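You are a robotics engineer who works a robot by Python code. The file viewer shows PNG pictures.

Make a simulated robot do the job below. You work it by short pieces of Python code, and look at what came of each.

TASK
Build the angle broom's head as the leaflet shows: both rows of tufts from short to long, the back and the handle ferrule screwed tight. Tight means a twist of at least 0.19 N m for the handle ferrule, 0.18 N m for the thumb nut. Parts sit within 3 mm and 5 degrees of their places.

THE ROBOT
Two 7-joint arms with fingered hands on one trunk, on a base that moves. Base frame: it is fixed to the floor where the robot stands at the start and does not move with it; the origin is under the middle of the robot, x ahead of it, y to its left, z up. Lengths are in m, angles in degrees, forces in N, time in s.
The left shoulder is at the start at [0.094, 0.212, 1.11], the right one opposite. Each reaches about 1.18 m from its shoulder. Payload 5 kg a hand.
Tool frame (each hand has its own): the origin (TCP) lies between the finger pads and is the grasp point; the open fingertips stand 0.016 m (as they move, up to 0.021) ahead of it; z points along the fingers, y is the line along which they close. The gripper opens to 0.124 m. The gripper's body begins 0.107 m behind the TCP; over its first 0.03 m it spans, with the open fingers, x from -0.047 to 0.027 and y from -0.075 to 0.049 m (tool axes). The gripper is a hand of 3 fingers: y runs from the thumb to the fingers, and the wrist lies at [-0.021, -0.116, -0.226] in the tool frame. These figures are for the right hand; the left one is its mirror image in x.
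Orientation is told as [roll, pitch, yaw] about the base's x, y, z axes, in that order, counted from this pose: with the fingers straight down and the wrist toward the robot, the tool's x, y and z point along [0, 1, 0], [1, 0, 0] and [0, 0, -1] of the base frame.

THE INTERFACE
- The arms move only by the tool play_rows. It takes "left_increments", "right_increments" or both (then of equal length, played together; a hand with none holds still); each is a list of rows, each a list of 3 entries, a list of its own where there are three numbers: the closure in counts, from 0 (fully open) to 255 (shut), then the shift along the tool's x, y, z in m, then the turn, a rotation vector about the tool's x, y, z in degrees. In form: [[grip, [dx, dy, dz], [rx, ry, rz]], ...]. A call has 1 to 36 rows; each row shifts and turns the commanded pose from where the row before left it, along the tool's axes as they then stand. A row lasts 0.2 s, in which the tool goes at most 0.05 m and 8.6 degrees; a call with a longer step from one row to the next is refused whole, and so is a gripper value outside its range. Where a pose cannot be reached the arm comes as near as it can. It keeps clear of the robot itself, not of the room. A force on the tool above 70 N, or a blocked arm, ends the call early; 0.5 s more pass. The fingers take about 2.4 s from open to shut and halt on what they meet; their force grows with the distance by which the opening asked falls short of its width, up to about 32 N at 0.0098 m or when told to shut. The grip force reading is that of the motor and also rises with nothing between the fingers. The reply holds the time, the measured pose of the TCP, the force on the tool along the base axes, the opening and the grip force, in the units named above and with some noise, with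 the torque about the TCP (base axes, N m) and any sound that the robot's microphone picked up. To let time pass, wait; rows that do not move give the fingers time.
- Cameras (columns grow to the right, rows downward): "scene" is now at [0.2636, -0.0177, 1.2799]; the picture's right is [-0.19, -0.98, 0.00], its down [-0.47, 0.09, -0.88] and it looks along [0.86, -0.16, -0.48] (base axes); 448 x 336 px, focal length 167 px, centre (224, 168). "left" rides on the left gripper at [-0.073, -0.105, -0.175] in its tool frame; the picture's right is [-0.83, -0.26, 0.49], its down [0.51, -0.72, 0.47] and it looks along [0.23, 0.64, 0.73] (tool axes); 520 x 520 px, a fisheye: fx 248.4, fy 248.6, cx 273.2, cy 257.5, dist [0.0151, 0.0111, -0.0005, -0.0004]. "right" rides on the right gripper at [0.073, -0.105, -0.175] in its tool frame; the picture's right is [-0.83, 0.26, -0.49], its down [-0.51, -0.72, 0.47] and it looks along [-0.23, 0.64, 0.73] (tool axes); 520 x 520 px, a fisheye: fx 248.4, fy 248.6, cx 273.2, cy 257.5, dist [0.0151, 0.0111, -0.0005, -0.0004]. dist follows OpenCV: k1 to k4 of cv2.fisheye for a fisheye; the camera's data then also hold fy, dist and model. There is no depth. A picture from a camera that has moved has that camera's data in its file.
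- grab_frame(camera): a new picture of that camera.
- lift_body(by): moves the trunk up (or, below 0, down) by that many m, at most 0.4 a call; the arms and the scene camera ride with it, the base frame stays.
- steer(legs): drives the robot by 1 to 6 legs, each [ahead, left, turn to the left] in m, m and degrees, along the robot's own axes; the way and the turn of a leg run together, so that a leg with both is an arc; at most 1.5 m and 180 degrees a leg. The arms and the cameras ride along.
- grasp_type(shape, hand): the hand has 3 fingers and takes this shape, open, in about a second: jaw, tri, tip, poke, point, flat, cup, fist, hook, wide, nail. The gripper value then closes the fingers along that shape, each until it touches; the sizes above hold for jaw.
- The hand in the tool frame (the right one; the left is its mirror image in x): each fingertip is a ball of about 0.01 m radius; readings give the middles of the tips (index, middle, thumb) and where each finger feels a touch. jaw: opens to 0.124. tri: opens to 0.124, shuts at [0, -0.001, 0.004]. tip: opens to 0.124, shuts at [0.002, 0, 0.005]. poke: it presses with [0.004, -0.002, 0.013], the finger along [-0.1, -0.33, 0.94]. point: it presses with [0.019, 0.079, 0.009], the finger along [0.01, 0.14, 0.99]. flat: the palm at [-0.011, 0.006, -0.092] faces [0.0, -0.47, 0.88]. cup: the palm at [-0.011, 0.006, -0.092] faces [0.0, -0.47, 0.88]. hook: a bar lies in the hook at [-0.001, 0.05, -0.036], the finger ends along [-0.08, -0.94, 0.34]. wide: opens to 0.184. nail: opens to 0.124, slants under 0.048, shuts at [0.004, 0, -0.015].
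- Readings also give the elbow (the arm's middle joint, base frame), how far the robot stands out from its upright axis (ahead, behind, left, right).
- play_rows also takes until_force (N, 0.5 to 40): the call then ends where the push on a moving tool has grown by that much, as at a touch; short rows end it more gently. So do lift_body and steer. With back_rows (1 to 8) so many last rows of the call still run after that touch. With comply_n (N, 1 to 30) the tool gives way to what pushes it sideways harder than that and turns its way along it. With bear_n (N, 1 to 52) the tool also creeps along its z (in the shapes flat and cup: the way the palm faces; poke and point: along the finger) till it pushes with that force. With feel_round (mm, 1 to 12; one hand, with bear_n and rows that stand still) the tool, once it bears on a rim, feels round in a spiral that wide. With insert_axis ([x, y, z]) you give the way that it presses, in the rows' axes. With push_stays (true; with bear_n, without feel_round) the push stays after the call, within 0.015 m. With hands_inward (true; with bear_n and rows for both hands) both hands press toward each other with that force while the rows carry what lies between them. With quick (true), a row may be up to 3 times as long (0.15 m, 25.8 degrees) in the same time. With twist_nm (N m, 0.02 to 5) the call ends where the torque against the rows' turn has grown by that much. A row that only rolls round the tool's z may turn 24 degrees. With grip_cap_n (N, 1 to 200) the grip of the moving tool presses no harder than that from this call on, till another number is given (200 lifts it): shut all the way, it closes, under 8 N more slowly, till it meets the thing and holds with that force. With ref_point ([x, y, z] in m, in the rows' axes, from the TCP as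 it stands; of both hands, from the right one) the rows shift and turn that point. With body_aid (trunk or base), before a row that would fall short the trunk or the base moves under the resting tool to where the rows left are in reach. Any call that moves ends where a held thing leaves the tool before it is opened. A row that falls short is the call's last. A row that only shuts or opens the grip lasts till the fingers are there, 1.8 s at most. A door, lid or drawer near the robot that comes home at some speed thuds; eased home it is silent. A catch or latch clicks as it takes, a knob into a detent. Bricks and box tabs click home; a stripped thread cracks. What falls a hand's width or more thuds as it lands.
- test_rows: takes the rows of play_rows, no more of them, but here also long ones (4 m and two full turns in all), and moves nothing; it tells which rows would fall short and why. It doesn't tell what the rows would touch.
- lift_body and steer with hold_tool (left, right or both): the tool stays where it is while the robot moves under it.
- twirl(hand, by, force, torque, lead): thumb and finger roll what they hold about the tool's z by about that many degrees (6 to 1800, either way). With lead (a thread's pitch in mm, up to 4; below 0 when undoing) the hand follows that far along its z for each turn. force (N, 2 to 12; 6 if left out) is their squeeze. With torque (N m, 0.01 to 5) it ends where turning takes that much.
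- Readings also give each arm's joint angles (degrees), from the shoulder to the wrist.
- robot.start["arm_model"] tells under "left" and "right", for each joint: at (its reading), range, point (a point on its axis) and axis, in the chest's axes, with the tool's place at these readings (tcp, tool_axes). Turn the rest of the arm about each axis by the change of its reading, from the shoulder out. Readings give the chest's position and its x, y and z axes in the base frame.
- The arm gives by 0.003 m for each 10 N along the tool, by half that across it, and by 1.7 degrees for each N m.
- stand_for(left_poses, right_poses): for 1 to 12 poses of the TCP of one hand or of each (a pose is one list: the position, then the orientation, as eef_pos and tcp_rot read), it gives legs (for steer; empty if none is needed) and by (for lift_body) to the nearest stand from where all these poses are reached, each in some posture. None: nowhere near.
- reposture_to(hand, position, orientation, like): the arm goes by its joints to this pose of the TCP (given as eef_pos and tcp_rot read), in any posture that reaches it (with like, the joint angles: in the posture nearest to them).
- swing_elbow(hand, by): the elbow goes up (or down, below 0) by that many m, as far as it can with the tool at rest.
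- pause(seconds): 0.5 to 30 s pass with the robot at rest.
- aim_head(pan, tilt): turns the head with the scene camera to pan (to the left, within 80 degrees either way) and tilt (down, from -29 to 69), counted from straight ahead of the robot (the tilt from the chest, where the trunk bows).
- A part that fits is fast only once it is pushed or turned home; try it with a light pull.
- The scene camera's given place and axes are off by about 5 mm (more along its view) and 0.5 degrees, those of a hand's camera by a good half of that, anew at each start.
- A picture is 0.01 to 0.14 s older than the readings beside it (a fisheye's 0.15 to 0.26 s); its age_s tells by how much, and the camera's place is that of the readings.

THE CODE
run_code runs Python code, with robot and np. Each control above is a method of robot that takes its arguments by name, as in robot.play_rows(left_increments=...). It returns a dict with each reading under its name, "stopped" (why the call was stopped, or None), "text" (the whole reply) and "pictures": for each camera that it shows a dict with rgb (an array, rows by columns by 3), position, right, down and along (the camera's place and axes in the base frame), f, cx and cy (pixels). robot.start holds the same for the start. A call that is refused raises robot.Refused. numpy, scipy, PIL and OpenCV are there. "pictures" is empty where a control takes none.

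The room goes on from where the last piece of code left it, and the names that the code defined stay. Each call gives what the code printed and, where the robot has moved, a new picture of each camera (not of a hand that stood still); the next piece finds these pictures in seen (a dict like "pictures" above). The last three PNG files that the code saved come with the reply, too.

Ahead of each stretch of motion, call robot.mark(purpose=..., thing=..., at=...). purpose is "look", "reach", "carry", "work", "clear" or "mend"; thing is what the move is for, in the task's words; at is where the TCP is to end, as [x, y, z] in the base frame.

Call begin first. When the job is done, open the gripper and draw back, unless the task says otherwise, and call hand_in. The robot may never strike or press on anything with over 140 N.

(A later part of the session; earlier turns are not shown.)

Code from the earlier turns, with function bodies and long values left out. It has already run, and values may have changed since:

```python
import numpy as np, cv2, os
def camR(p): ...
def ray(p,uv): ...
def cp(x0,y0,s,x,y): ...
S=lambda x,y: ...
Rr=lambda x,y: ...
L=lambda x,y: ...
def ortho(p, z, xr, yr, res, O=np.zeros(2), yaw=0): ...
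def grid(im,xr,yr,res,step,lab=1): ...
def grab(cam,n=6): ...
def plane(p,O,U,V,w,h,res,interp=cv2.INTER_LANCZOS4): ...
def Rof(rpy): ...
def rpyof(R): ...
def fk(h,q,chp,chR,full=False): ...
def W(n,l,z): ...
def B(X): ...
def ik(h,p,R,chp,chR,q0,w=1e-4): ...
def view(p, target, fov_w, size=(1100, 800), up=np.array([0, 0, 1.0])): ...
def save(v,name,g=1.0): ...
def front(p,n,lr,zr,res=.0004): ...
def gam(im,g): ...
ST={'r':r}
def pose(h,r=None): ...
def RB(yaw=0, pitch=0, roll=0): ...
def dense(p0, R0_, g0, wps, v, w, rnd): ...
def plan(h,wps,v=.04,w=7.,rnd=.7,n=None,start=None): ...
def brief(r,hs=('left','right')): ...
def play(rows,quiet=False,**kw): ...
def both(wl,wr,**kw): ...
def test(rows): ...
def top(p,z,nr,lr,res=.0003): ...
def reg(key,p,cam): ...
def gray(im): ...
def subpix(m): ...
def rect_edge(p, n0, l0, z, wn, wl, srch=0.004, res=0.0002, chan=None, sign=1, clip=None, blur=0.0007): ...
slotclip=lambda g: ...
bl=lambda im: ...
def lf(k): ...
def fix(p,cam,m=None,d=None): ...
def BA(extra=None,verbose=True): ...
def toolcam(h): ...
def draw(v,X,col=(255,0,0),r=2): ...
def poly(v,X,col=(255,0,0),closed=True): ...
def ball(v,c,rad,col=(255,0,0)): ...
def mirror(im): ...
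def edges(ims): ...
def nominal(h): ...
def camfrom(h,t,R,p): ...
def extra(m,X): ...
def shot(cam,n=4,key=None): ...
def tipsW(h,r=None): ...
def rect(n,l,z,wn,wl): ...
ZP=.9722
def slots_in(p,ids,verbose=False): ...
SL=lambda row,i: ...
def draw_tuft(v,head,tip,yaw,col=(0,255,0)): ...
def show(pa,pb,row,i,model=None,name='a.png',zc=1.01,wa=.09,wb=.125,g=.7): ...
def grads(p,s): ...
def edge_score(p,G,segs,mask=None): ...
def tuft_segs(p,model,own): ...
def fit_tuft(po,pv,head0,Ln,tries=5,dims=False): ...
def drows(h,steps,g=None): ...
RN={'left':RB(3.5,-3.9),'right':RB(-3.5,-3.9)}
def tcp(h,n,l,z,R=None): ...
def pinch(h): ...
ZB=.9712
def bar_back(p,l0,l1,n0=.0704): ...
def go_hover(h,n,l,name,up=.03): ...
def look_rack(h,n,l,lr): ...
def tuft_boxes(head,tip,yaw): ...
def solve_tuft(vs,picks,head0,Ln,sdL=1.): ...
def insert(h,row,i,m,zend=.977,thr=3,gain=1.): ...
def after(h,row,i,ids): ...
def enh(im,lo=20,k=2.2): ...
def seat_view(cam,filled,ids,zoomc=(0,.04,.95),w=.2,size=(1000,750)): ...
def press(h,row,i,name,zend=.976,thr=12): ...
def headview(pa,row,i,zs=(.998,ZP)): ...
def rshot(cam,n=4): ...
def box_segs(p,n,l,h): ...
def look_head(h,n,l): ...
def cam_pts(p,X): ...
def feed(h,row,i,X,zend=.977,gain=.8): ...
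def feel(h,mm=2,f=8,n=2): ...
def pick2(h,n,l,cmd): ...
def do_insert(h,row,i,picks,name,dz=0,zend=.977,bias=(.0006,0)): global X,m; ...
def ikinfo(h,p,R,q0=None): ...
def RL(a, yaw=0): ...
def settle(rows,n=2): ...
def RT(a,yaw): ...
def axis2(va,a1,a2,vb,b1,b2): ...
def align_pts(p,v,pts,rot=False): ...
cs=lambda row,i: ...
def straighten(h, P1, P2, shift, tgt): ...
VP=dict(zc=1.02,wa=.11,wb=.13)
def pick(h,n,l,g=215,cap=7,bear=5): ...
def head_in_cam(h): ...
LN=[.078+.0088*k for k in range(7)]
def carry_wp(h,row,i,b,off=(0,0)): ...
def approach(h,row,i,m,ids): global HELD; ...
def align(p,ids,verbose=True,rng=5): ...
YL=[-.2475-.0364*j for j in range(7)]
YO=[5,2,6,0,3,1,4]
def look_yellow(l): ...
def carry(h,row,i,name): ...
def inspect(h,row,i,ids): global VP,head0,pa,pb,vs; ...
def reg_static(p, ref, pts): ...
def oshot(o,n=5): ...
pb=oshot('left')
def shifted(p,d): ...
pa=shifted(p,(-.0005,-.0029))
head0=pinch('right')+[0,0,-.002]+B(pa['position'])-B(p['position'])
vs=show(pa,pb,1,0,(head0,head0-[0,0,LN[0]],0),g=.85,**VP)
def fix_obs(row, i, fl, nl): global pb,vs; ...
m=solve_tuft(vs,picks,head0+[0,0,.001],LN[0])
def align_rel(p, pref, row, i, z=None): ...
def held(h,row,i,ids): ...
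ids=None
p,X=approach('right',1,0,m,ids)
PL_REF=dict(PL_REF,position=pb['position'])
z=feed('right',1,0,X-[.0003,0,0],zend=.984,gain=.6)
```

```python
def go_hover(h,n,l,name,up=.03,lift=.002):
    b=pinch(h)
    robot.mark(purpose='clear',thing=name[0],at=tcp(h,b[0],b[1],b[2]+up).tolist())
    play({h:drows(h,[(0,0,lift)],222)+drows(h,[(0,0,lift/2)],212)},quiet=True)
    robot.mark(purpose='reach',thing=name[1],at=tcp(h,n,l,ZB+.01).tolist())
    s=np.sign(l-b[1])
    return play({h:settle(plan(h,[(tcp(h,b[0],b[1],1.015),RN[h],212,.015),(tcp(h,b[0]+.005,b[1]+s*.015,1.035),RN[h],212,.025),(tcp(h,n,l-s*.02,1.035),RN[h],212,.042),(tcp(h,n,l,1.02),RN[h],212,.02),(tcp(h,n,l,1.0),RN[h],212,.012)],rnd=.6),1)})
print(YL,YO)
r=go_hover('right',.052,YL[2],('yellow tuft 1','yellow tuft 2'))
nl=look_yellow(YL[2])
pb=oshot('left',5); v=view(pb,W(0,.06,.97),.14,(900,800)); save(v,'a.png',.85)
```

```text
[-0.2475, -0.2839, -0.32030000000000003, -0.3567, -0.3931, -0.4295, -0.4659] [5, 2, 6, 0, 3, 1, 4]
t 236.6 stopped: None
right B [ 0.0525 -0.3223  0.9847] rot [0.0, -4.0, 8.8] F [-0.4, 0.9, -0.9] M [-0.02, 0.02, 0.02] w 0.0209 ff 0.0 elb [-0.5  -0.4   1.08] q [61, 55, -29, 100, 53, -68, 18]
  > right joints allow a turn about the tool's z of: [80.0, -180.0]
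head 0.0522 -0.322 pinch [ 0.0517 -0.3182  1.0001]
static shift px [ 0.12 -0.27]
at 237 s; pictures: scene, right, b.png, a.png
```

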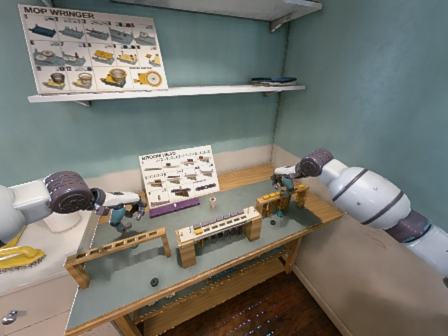

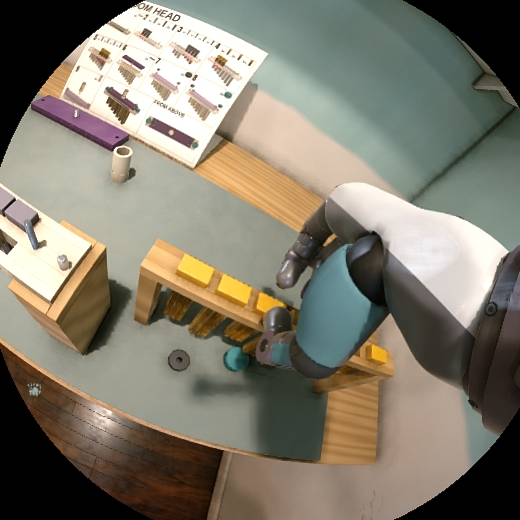

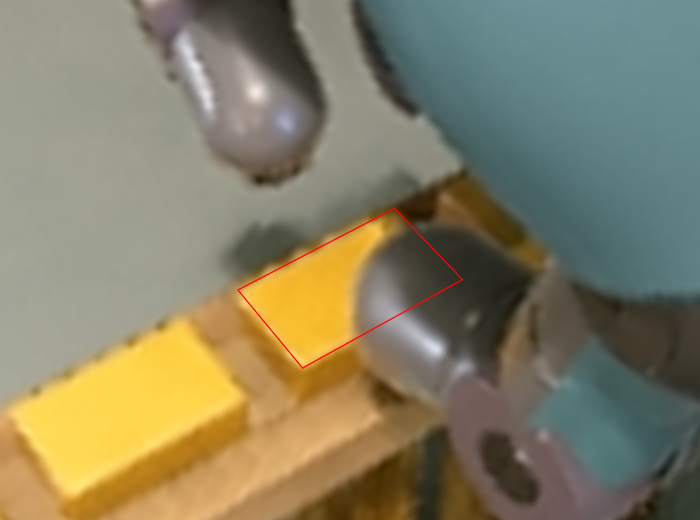

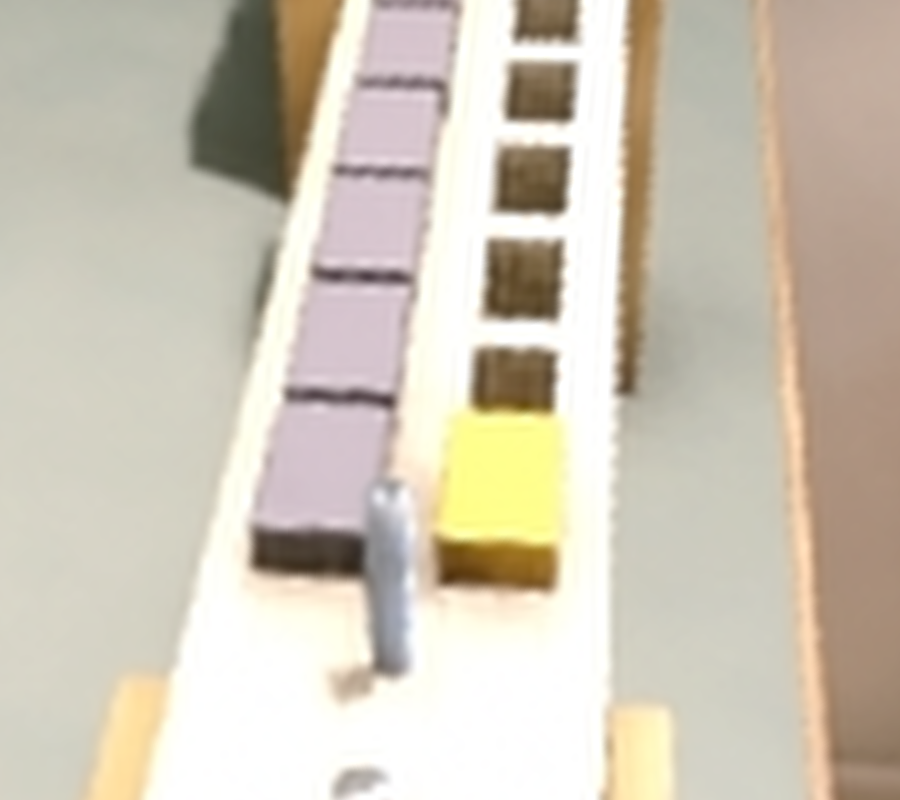

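```python
KEEP={}
KEEP['r_y2']=rshot('right',8); KEEP['s_y2']=shot('scene',8); KEEP['l_y2']=oshot('left',8)
OFFR=np.array([-.0005,-.0029])
def inspectR(i,d=None):
    global pa,pb,vs,head0,VP,p_raw
    p_raw=rshot('right',5); pa=shifted(p_raw,OFFR if d is None else d); pb=oshot('left',5)
    head0=pinch('right')+[0,0,-.002]+B(pa['position'])-B(p_raw['position'])
    print('head0',head0,'slot',SL(1,i))
    VP=dict(zc=1.02+.0045*i,wa=.108+.003*i,wb=.125+.008*i)
    vs=show(pa,pb,1,i,None,g=.85,**VP)
    v1=view(pa,W(0.0,SL(1,i)[1]+.035,.98),.13,(1000,800)); v1['rgb']=gam(v1['rgb'],.8)
    poly(v1,rect(*SL(1,i),ZP,.0133,.0245))
    for j in range(i): poly(v1,rect(*SL(1,j),.9802,.0168,.0278),(0,255,0)); poly(v1,rect(*SL(0,j),.9802,.0168,.0278),(0,255,0))
    poly(v1,[W(-.0267,-.161,ZP),W(-.0267,.161,ZP),W(.0312,.161,ZP),W(.0312,-.161,ZP)],(0,255,255),False)
    poly(v1,[W(.0025,.1235,ZP),W(.0025,.1235,1.003)],(255,0,255)); save(v1,'b.png'); return v1
if pick('right',*nl,cap=8,bear=4):
    r=carry('right',1,1,'yellow tuft 2')
    if r: v1=inspectR(1)
```

```text
static shift px [ 0.12 -0.27]
t 238.7 stopped: stopped in row 8 (right hand): the force on the tool changed by as much as was asked; the commanded pose now lies on the row's line, as far along as the tool got
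right B [ 0.0502 -0.3268  0.9666] rot [0.1, -4.0, 8.7] F [-0.4, 0.9, 0.2] M [0.02, 0.0, 0.0] w 0.0199 ff 0.0 elb [-0.51 -0.4   1.08] q [59, 55, -29, 100, 52, -67, 18]
  > right_touch: [-, -, [-0.0025, -0.0129, -0.005]]
  > right joints allow a turn about the tool's z of: [80.0, -180.0]
  > stopped in row 8 (right hand): the force on the tool changed by as much as was asked; the commanded pose now lies on the row's line, as far along as the tool got
pinch [ 0.0494 -0.3228  0.982 ]
t 240.6 stopped: None
right B [ 0.0518 -0.327   0.9655] rot [0.1, -4.0, 8.7] F [1.5, -1.0, 4.2] M [0.03, 0.05, -0.03] w 0.0135 ff 7.6 elb [-0.5  -0.41  1.08] q [59, 55, -29, 99, 52, -66, 17]
  > right_touch: [[0.005, 0.0095, -0.0118], -, [0.0033, -0.0102, -0.0118]]
  > right joints allow a turn about the tool's z of: [80.0, -180.0]
pinch [ 0.051  -0.3229  0.9809] [[0.0049, 0.0157, -0.0151], [-0.0137, -0.0053, -0.0686], [0.0035, -0.017, -0.0169]]
t 245.9 stopped: None
right B [-0.0102  0.0594  1.0576] rot [-0.2, -3.6, 9.3] F [0.4, -0.2, -0.6] M [0.0, 0.0, -0.01] w 0.0129 ff 8.4 elb [-0.33 -0.29  1.04] q [73, 31, -48, 127, 33, -103, 53]
  > right_touch: [[0.0041, 0.0083, -0.0138], -, [0.0035, -0.0092, -0.0155]]
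  > right joints allow a turn about the tool's z of: [90.0, -240.0]
static shift px [ 0.09 -0.22]
head0 [-0.0104  0.0664  1.071 ] slot (-0.01069, 0.062200000000000005)
at 246 s; pictures: scene, right, a.png, b.png
```

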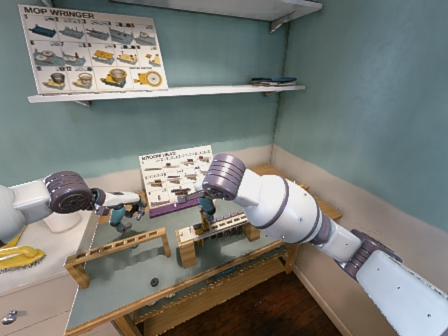

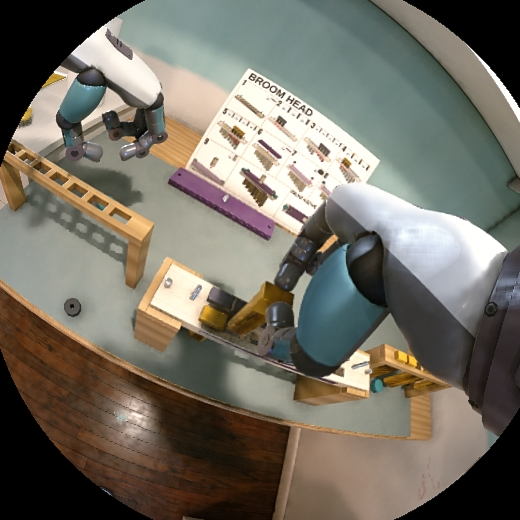

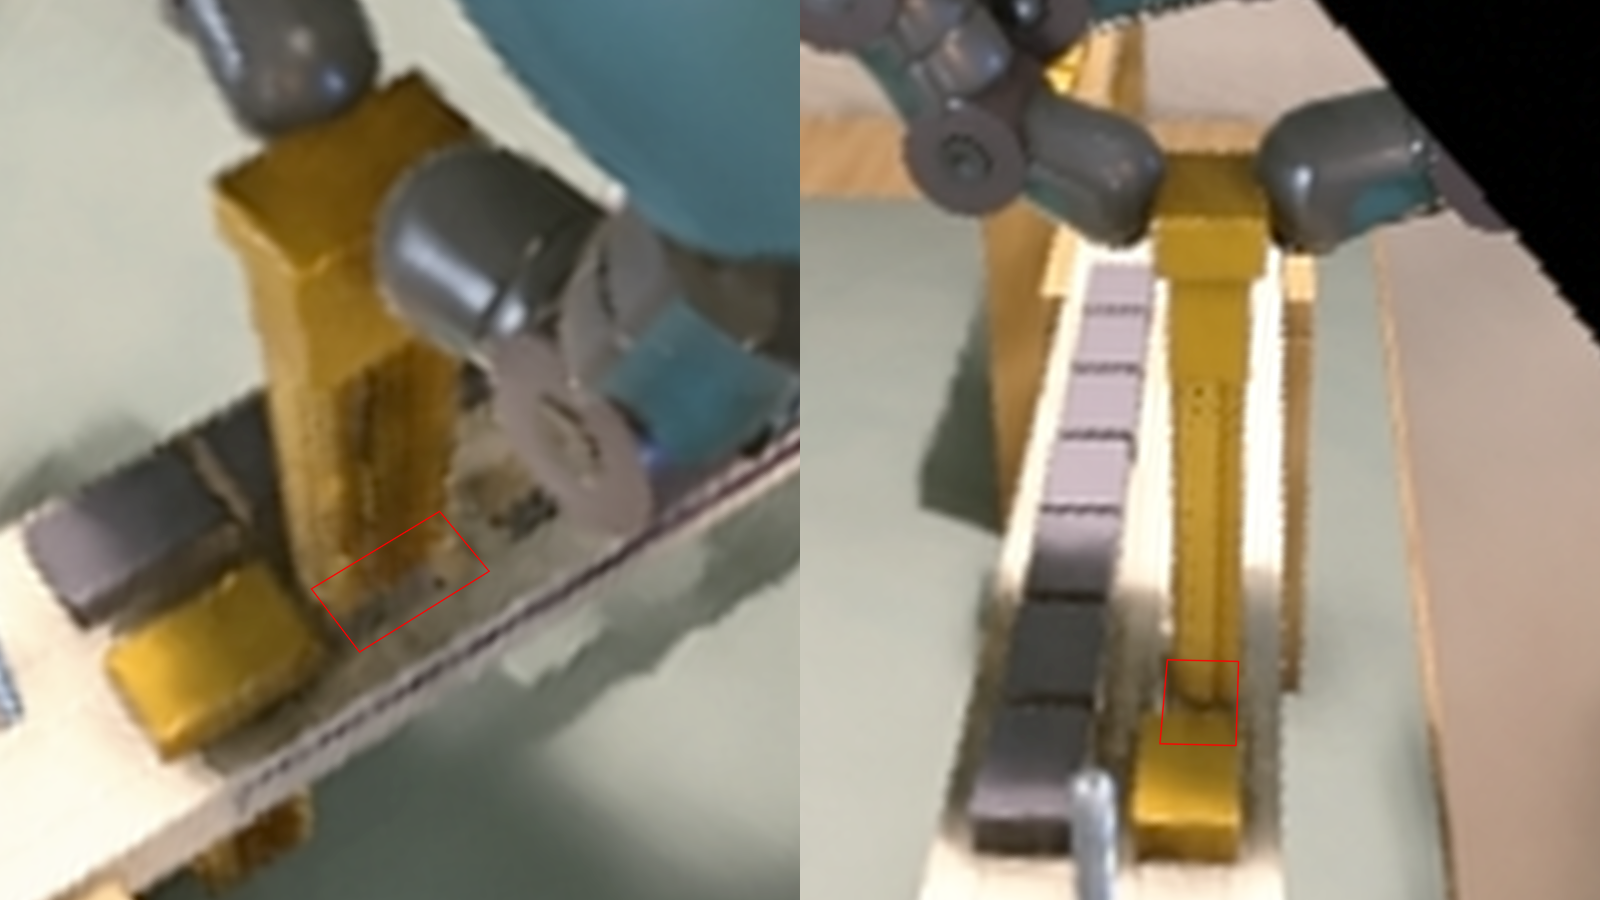

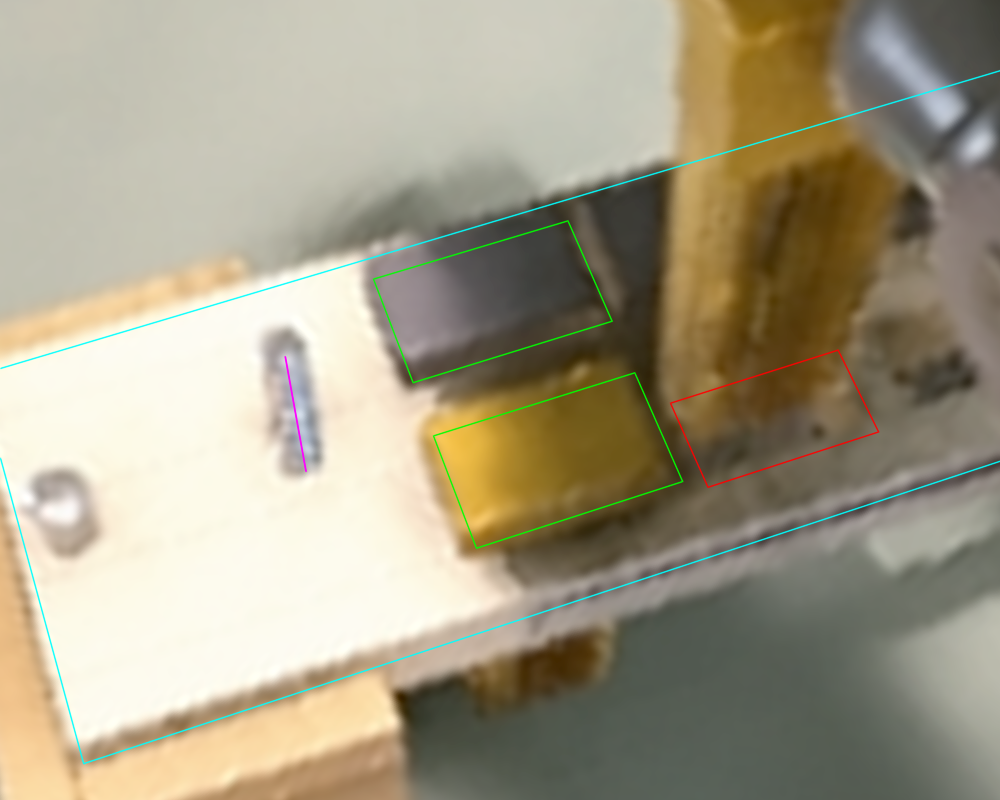

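```python
def head_c(row,j): return dict(zip(['FL','FR','NR','NL'],rect(*SL(row,j),.9802,.0168,.0278)))
def realign(v1,i,pts):
    global pa,vs,head0
    uv=np.array([u for _,u in pts],float); X_=np.array([x for x,_ in pts])
    d=np.array([B(pa['position']+ray(v1,u)*((x[2]-pa['position'][2])/ray(v1,u)[2]))-B(x) for x,u in zip(X_,uv)])[:,:2]
    print('each',(d*1000).round(1).tolist()); d=d.mean(0); print('shift',(d*1000).round(1))
    old=pa['position']; pa=shifted(pa,d); vs[0]=dict(vs[0],position=pa['position']); head0=head0+B(pa['position'])-B(old)
    print('total',((B(p_raw['position'])-B(pa['position']))*1000).round(1),'head0',head0)
hc=head_c(1,0); gc=head_c(0,0)
realign(v1,1,[(hc['FL'],(423,419)),(hc['FR'],(620,353)),(hc['NL'],(468,531)),(hc['NR'],(672,468)),(gc['FL'],(366,262)),(gc['NL'],(406,362)),(W(-.0267,.161,ZP),(82,745))])
m=solve_tuft(vs,[('h0FL',(214,181)),('h0FR',(417,68)),('h0NL',(301,268)),('bvFL',(295,560)),('bvFL',(272,440)),('bvNR',(452,440)),('bvNR',(447,500)),('b1NL',(338,607)),('bvFL',(1177,640)),('bvNL',(1240,640)),('bvFL',(1175,420)),('bvNL',(1245,420)),('s1FLNL',(1210,380))],head0,LN[1])
_=show(pa,pb,1,1,m,g=.85,**VP)
```

```text
each [[2.7, 0.4], [3.3, 0.7], [2.5, 0.2], [2.2, 0.5], [2.8, 0.1], [3.2, -0.1], [2.3, -0.4]]
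shift [2.7 0.2]
total [ 2.2 -2.7  0. ] head0 [-0.0131  0.0662  1.071 ]
res [-0.2 -1.1  0.3 -0.3 -0.4  0.6  0.4  1.9 -0.7 -0.7 -0.8  0.3  0.7 -0.5  0.5 -0.1 -1.4  0.1  0.4  0.3  0.   0.4]
head [ -13.1   67.  1071.2] tip [-12.5  67.1 984.5] yaw 0.6 len 86.8
at 246 s; pictures: a.png
```

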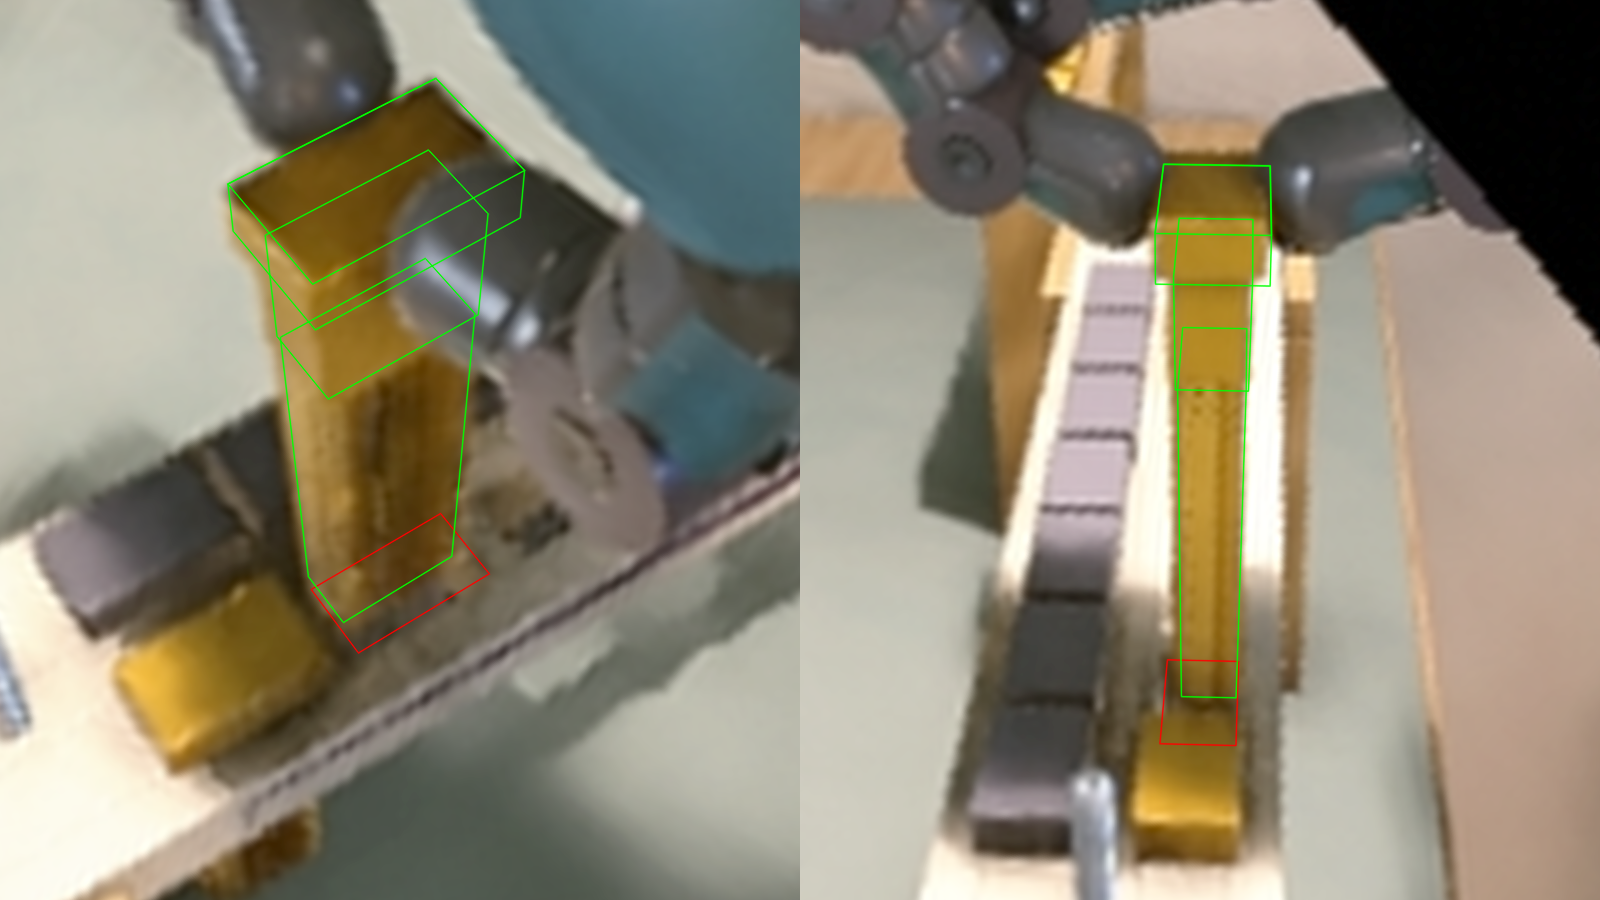

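```python
def insertR(i,name,bias=.0003):
    global X
    p,X=approach('right',1,i,m,None)
    if np.abs(X[1,:2]-SL(1,i)).max()>.003: print('OFF'); show(p,oshot('left'),1,i,(X[0],X[1],-.35),g=.85,**VP); return False
    z=feed('right',1,i,X-[bias/.6,0,0],zend=.986,gain=.6)
    if .9945<z<1.008:
        robot.mark(purpose='work',thing=name,at=tcp('right',*SL(1,i),.99).tolist()); feel('right')
    show(shifted(rshot('right',3),OFFR),oshot('left'),1,i,zc=.99,g=.85)
    return pinch('right')[2]<.9945
print(insertR(1,'yellow tuft 2'))
```

```text
turn [-0.1  0.4 -1. ] move [ 2.2 -4.8 -7.8]
t 247.0 stopped: None
right B [-0.0089  0.0533  1.0481] rot [-0.3, -3.5, 8.1] F [-0.3, 0.2, 0.4] M [0.01, 0.0, -0.01] w 0.0129 ff 7.6 elb [-0.33 -0.28  1.04] q [73, 31, -48, 126, 32, -102, 53]
  > right_touch: [[0.0041, 0.0082, -0.014], -, [0.0033, -0.0092, -0.0162]]
  > right joints allow a turn about the tool's z of: [90.0, -240.0]
rel [ 0.1 -4.1] 0.74
head,tip minus slot [[1.2, 0.2, 89.5], [1.5, 0.1, 2.8]]
t 251.3 stopped: stopped in row 19 (right hand): the force on the tool changed by as much as was asked; the commanded pose now lies on the row's line, as far along as the tool got
right B [-0.0086  0.0526  0.983 ] rot [-0.3, -3.5, 8.0] F [0.6, -0.8, -0.6] M [0.0, 0.0, 0.0] w 0.0128 ff 7.6 elb [-0.36 -0.29  1.01] q [68, 33, -51, 125, 27, -96, 54]
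  > right_touch: [[0.0052, 0.0096, -0.0149], -, [0.0039, -0.0088, -0.0143]]
  > right joints allow a turn about the tool's z of: [30.0, -240.0]
  > stopped in row 19 (right hand): the force on the tool changed by as much as was asked; the commanded pose now lies on the row's line, as far along as the tool got
pinch [-0.0092  0.0567  0.9984]
t 268.6 stopped: None
right B [-0.0092  0.0522  0.9752] rot [-0.1, -3.7, 8.0] F [0.4, -0.2, 6.3] M [0.04, -0.09, -0.03] w 0.0123 ff 13.6 elb [-0.37 -0.29  1.  ] q [66, 32, -50, 125, 26, -96, 53]
  > right_touch: [[0.0058, 0.0104, -0.0115], -, [0.0034, -0.009, -0.017]]
  > right joints allow a turn about the tool's z of: [30.0, -240.0]
  > the right tool went since the first touch: [0.0004, -0.0007, -0.0008]
pinch [-0.0099  0.0563  0.9906]
static shift px [ 0.03 -0.06]
True
at 269 s; pictures: scene, right, a.png
```

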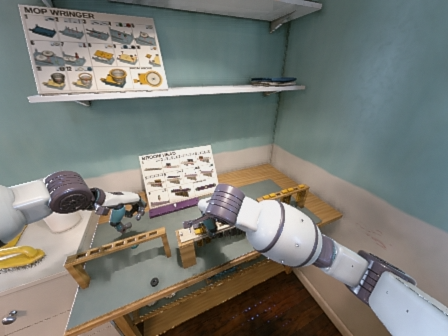

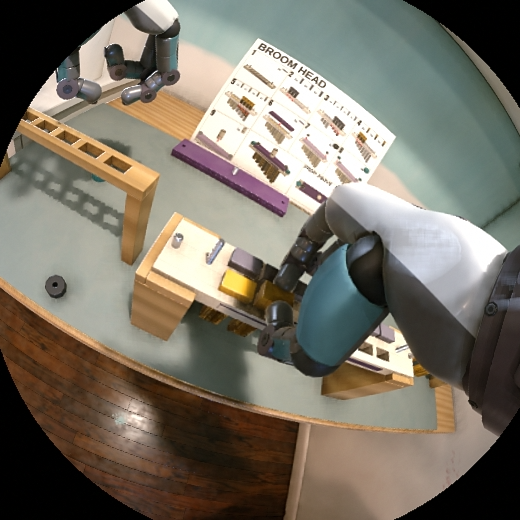

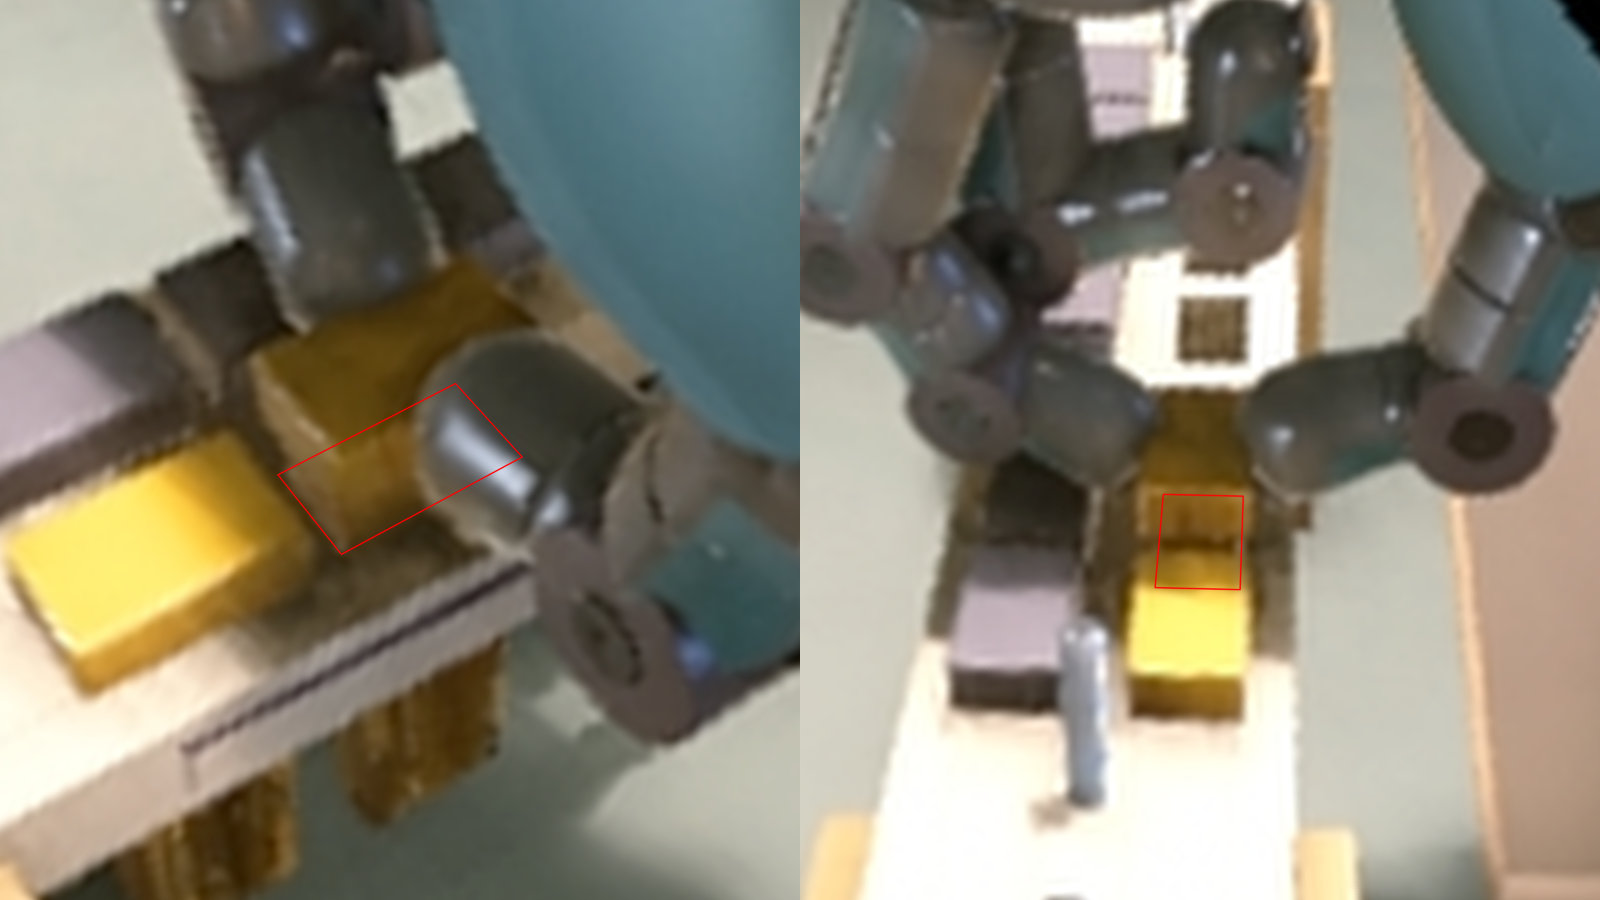

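```python
def insertR(i,name,bias=.0003):
    global X
    p,X=approach('right',1,i,m,None)
    if np.abs(X[1,:2]-SL(1,i)).max()>.003: print('OFF'); show(p,oshot('left'),1,i,(X[0],X[1],-.35),g=.85,**VP); return False
    z=feed('right',1,i,X-[bias/.6,0,0],zend=.9895,gain=.6)
    if .9945<z<1.008:
        if ST['r']['right_force'][2]<1.3:
            play({'right':drows('right',[(0,0,-(z-.9915)/3)]*3)},until_force=3); z=pinch('right')[2]; print('pinch',pinch('right'))
        if z>.9945:
            robot.mark(purpose='work',thing=name,at=tcp('right',*SL(1,i),.99).tolist()); feel('right')
    show(shifted(rshot('right',3),OFFR),oshot('left'),1,i,zc=.99,g=.85)
    return pinch('right')[2]<.9945
print([k for k in ST['r'] if 'right' in k])
r=go_hover('right',.052,YL[6]-.002,('yellow tuft 2','yellow tuft 3'))
nl=look_yellow(YL[6])
pb=oshot('left',5); v=view(pb,W(0,.04,.97),.14,(900,800)); save(v,'a.png',.85)
```

```text
['right_eef_pos', 'right_tcp_rot', 'right_wrist_force', 'right_mean force', 'right_moment', 'right_grip_width', 'right_finger_force', 'right_shape', 'right_fingertips', 'right_touch', 'right_joint angles', 'right_elbow', "right joints allow a turn about the tool's z of", 'the right tool went since the first touch']
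t 273.9 stopped: None
right B [ 0.0514 -0.4741  0.9841] rot [0.1, -3.9, 8.8] F [-0.4, 0.4, -0.1] M [0.03, -0.02, 0.0] w 0.0211 ff 0.1 elb [-0.51 -0.42  1.11] q [64, 58, -28, 83, 64, -63, -1]
  > right joints allow a turn about the tool's z of: [190.0, -110.0]
head 0.0519 -0.4669 pinch [ 0.0506 -0.4701  0.9995]
static shift px [ 0.26 -0.29]
at 274 s; pictures: scene, right, b.png, a.png
```

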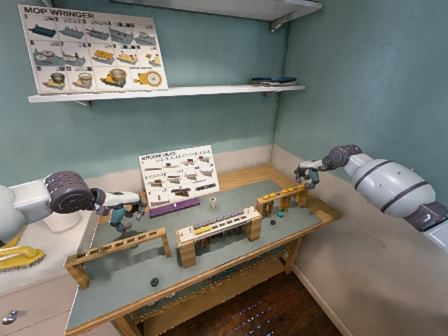

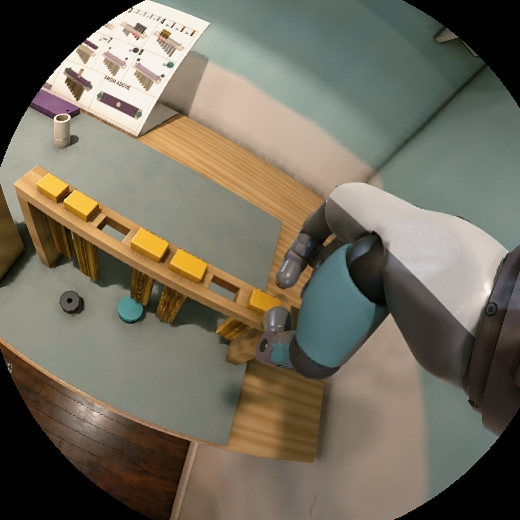

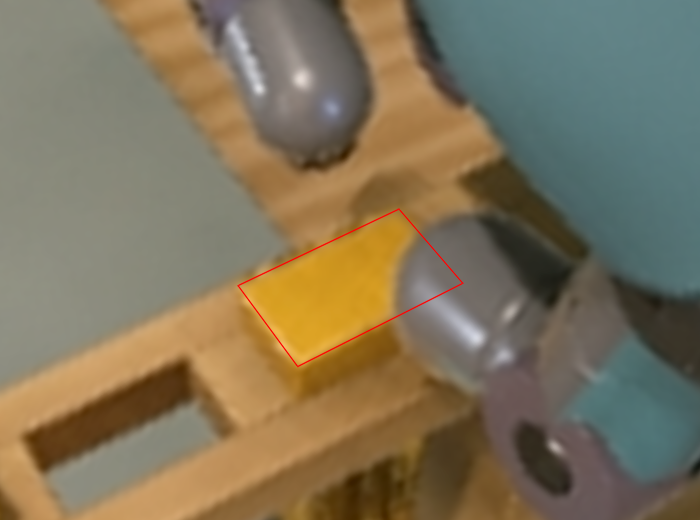

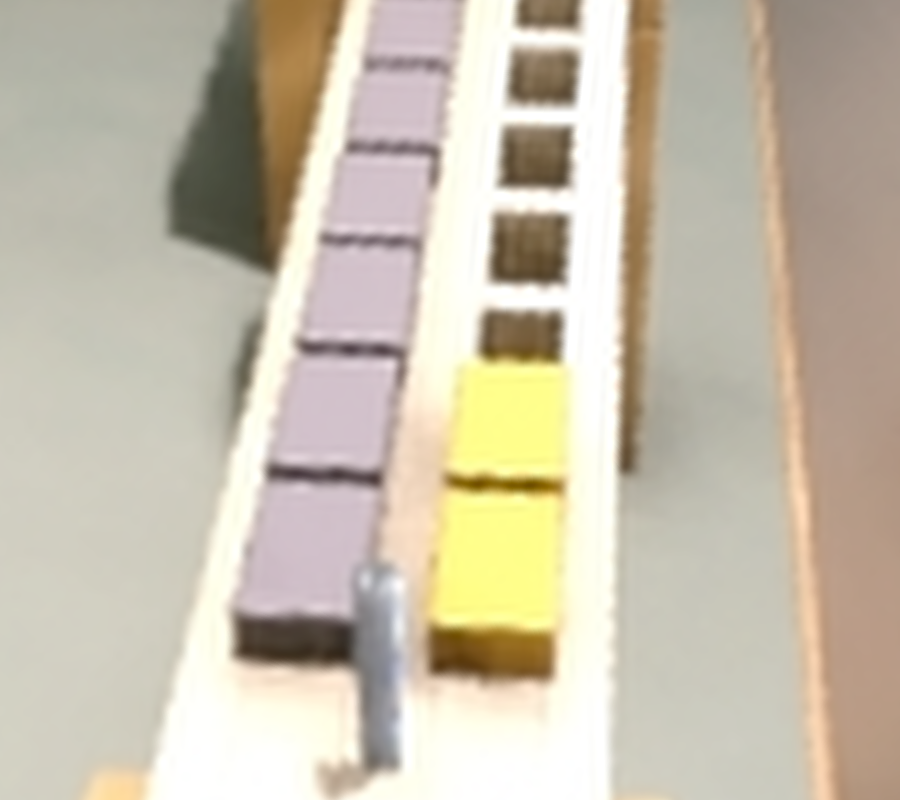

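```python
KEEP['r_y3']=rshot('right',8)
def insertR(i,name,bias=.0003):
    global X
    p,X=approach('right',1,i,m,None)
    if np.abs(X[1,:2]-SL(1,i)).max()>.003: print('OFF'); show(p,oshot('left'),1,i,(X[0],X[1],-.35),g=.85,**VP); return False
    z=feed('right',1,i,X-[bias/.6,0,0],zend=.9895,gain=.6)
    if .9945<z<1.008:
        if ST['r']['right_wrist_force'][2]<1.3:
            play({'right':drows('right',[(0,0,-(z-.9915)/3)]*3)},until_force=3); z=pinch('right')[2]; print('pinch',pinch('right'))
        if z>.9945:
            robot.mark(purpose='work',thing=name,at=tcp('right',*SL(1,i),.99).tolist()); feel('right')
    show(shifted(rshot('right',3),OFFR),oshot('left'),1,i,zc=.99,g=.85)
    return pinch('right')[2]<.9945
def carry(h,row,i,name,off=(.001,-.004)):
    b=pinch(h); n,l=np.array(SL(row,i))+off; zt=.985+.002+LN[i]; s=np.sign(l-b[1]); R=RN[h]
    robot.mark(purpose='carry',thing=name,at=tcp(h,n,l,.99).tolist())
    wp=[(tcp(h,b[0],b[1],b[2]+.01),R,255,.008),(tcp(h,b[0],b[1],zt+.006),R,255,.015),(tcp(h,b[0]-.003,b[1]+s*.025,zt+.034),R,255,.02),(tcp(h,n+.003,l-s*.015,zt+.034),R,255,.036),(tcp(h,n,l,zt+.022),R,255,.015),(tcp(h,n,l,zt),R,255,.011)]
    rows={h:settle(plan(h,wp,rnd=.7),2)}
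    if len(rows[h])>36: rows={h:settle(plan(h,wp,rnd=.7,n=34),2)}
    t_=robot.test_rows(**{h+'_increments':rows[h]})['text']
    if not t_.startswith('every'): print(t_); return None
    return play(rows)
OFFR=np.array([.0005,-.003])
if pick('right',*nl,cap=8,bear=4):
    r=carry('right',1,2,'yellow tuft 3')
    if r: v1=inspectR(2)
```

```text
t 276.0 stopped: stopped in row 8 (right hand): the force on the tool changed by as much as was asked; the commanded pose now lies on the row's line, as far along as the tool got
right B [ 0.0529 -0.4706  0.9666] rot [-0.2, -3.8, 8.6] F [0.2, 0.0, 1.1] M [-0.02, 0.0, -0.01] w 0.0194 ff 0.0 elb [-0.51 -0.42  1.11] q [63, 58, -28, 83, 64, -61, 0]
  > right_touch: [-, -, [-0.0027, -0.0154, -0.006]]
  > right joints allow a turn about the tool's z of: [190.0, -110.0]
  > stopped in row 8 (right hand): the force on the tool changed by as much as was asked; the commanded pose now lies on the row's line, as far along as the tool got
pinch [ 0.0521 -0.4665  0.982 ]
t 277.6 stopped: None
right B [ 0.0522 -0.4708  0.966 ] rot [-0.1, -3.8, 8.6] F [-0.6, 0.4, 4.5] M [-0.03, 0.09, 0.01] w 0.0127 ff 8.6 elb [-0.51 -0.42  1.11] q [63, 58, -28, 83, 64, -61, -1]
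  > right_touch: [[0.0051, 0.0082, -0.0131], -, [0.003, -0.0111, -0.0125]]
  > right joints allow a turn about the tool's z of: [190.0, -110.0]
pinch [ 0.0515 -0.4667  0.9814] [[0.0051, 0.0148, -0.0145], [-0.0123, -0.0051, -0.0675], [0.0028, -0.0166, -0.0172]]
t 283.9 stopped: None
right B [-0.0112  0.0212  1.0654] rot [0.0, -3.7, 9.1] F [0.5, -0.5, 0.2] M [-0.02, 0.03, -0.02] w 0.0121 ff 7.9 elb [-0.35 -0.31  1.06] q [74, 36, -46, 127, 37, -100, 52]
  > right_touch: [[0.0047, 0.0074, -0.0149], -, [0.0036, -0.009, -0.0155]]
  > right joints allow a turn about the tool's z of: [100.0, -240.0]
static shift px [ 0.15 -0.12]
head0 [-0.0125  0.0283  1.0788] slot (-0.01088, 0.031200000000000006)
at 284 s; pictures: scene, right, a.png, b.png
```

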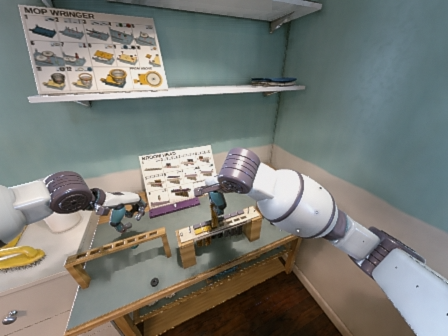

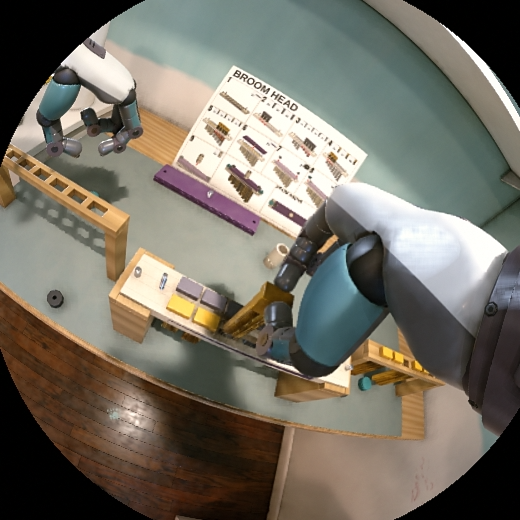

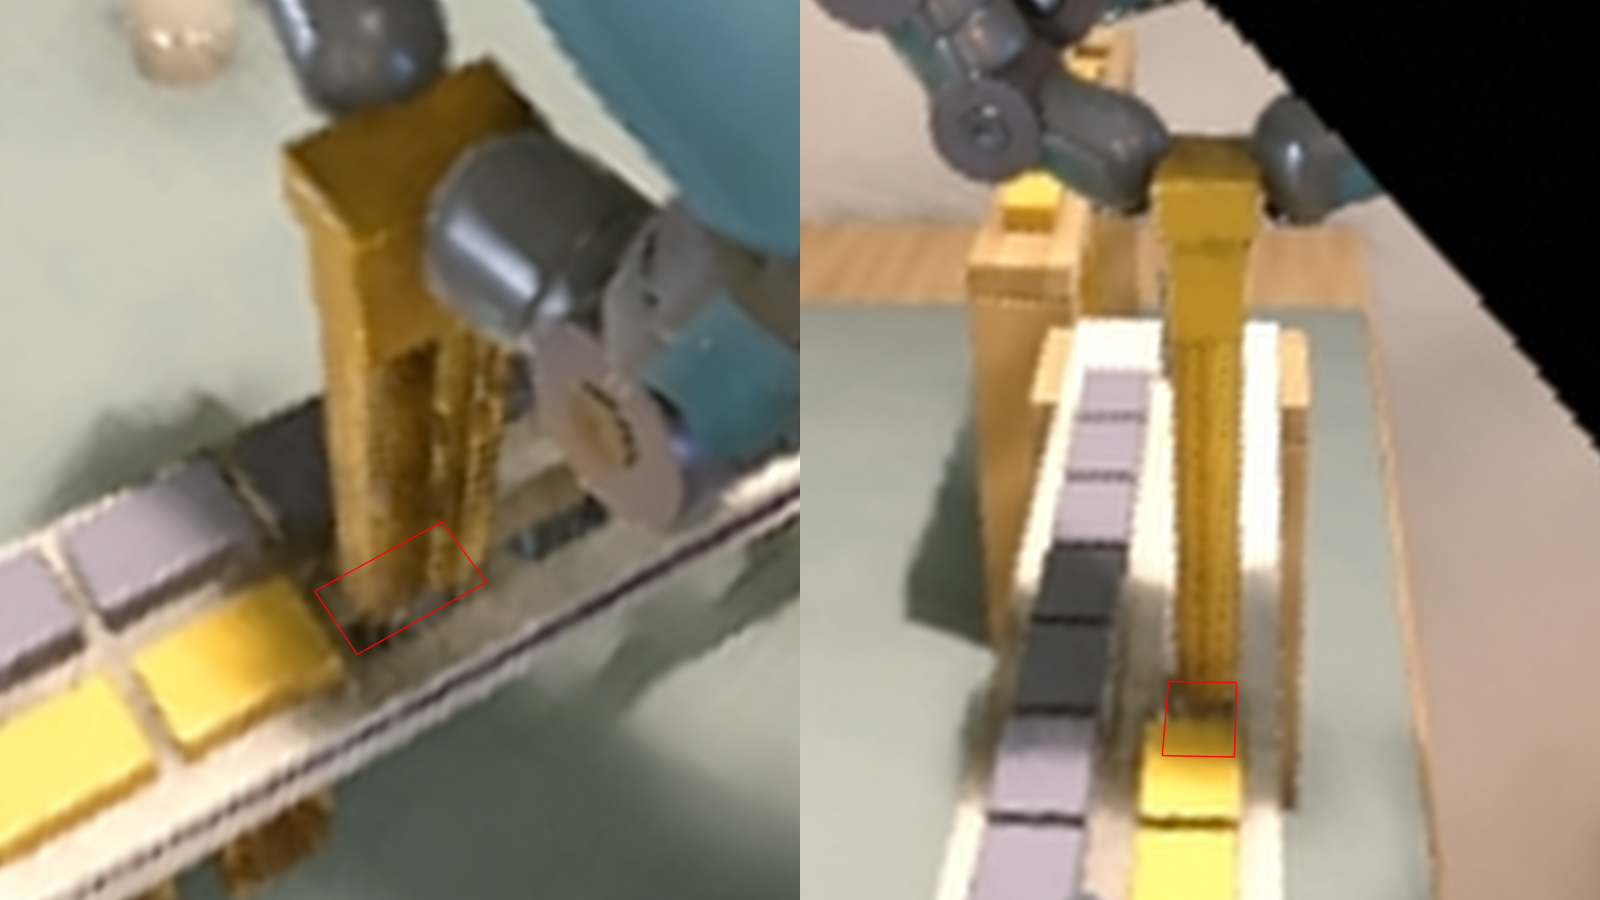

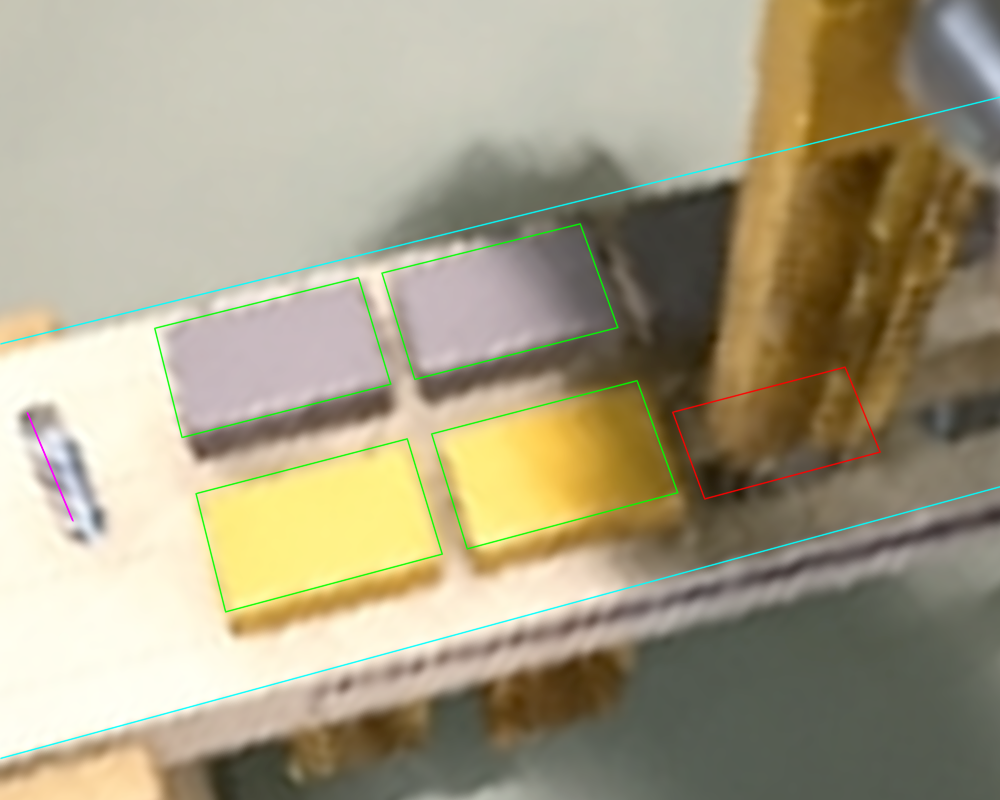

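```python
hc=head_c(1,1); gc=head_c(0,1)
realign(v1,2,[(hc['FL'],(433,435)),(hc['FR'],(637,382)),(hc['NL'],(468,548)),(hc['NR'],(678,493)),(gc['FL'],(387,273)),(gc['NL'],(419,376))])
m=solve_tuft(vs,[('h0FL',(281,150)),('h0FR',(492,57)),('h0NL',(356,240)),('bvFL',(340,570)),('bvFL',(326,420)),('bvNR',(504,420)),('bvNR',(484,555)),('b1NL',(368,620)),('bvFL',(1178,650)),('bvNL',(1238,650)),('bvFL',(1175,400)),('bvNL',(1243,400)),('s1FLNL',(1210,342))],head0,LN[2])
if np.abs(m[1][:2]-SL(1,2)).max()<.008: print(insertR(2,'yellow tuft 3'))
```

```text
each [[-0.3, -0.2], [-0.3, 0.0], [0.0, -0.2], [-0.1, -0.1], [-0.3, -0.7], [0.2, -0.7]]
shift [-0.1 -0.3]
total [ 0.4 -3.3  0. ] head0 [-0.0124  0.0285  1.0788]
res [ 0.1 -0.9 -0.1 -0.4  0.2  0.7  0.2  1.2 -1.2 -1.   0.5 -0.4  1.3 -0.2  0.7 -0.6 -1.3 -0.2  0.3  0.1 -0.2 -0.6]
head [ -12.6   29.1 1078.9] tip [-13.4  31.3 983. ] yaw -0.9 len 95.8
turn [-1.3 -0.5  0.5] move [ 1.9  1.8 -6.2]
t 284.8 stopped: None
right B [-0.0093  0.0247  1.0588] rot [-1.3, -4.3, 9.6] F [0.0, 0.2, -0.1] M [0.01, -0.03, -0.02] w 0.0121 ff 8.5 elb [-0.35 -0.31  1.06] q [74, 35, -48, 127, 35, -100, 51]
  > right_touch: [[0.005, 0.0079, -0.0142], -, [0.0046, -0.0093, -0.0159]]
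  > right joints allow a turn about the tool's z of: [100.0, -240.0]
rel [-0.7 -2.4] 0.9
head,tip minus slot [[1.0, 0.8, 99.9], [1.2, 0.8, 4.1]]
t 289.4 stopped: None
right B [-0.0087  0.0237  0.9754] rot [-1.3, -4.3, 9.6] F [1.9, -0.1, 0.8] M [0.03, -0.01, 0.01] w 0.0121 ff 8.2 elb [-0.39 -0.31  1.02] q [67, 37, -51, 125, 28, -92, 52]
  > right_touch: [[0.0046, 0.0083, -0.0132], -, [0.0045, -0.0086, -0.0164]]
  > right joints allow a turn about the tool's z of: [100.0, -240.0]
pinch [-0.0096  0.0281  0.9907]
static shift px [ 0.13 -0.2 ]
True
at 289 s; pictures: scene, right, a.png
```

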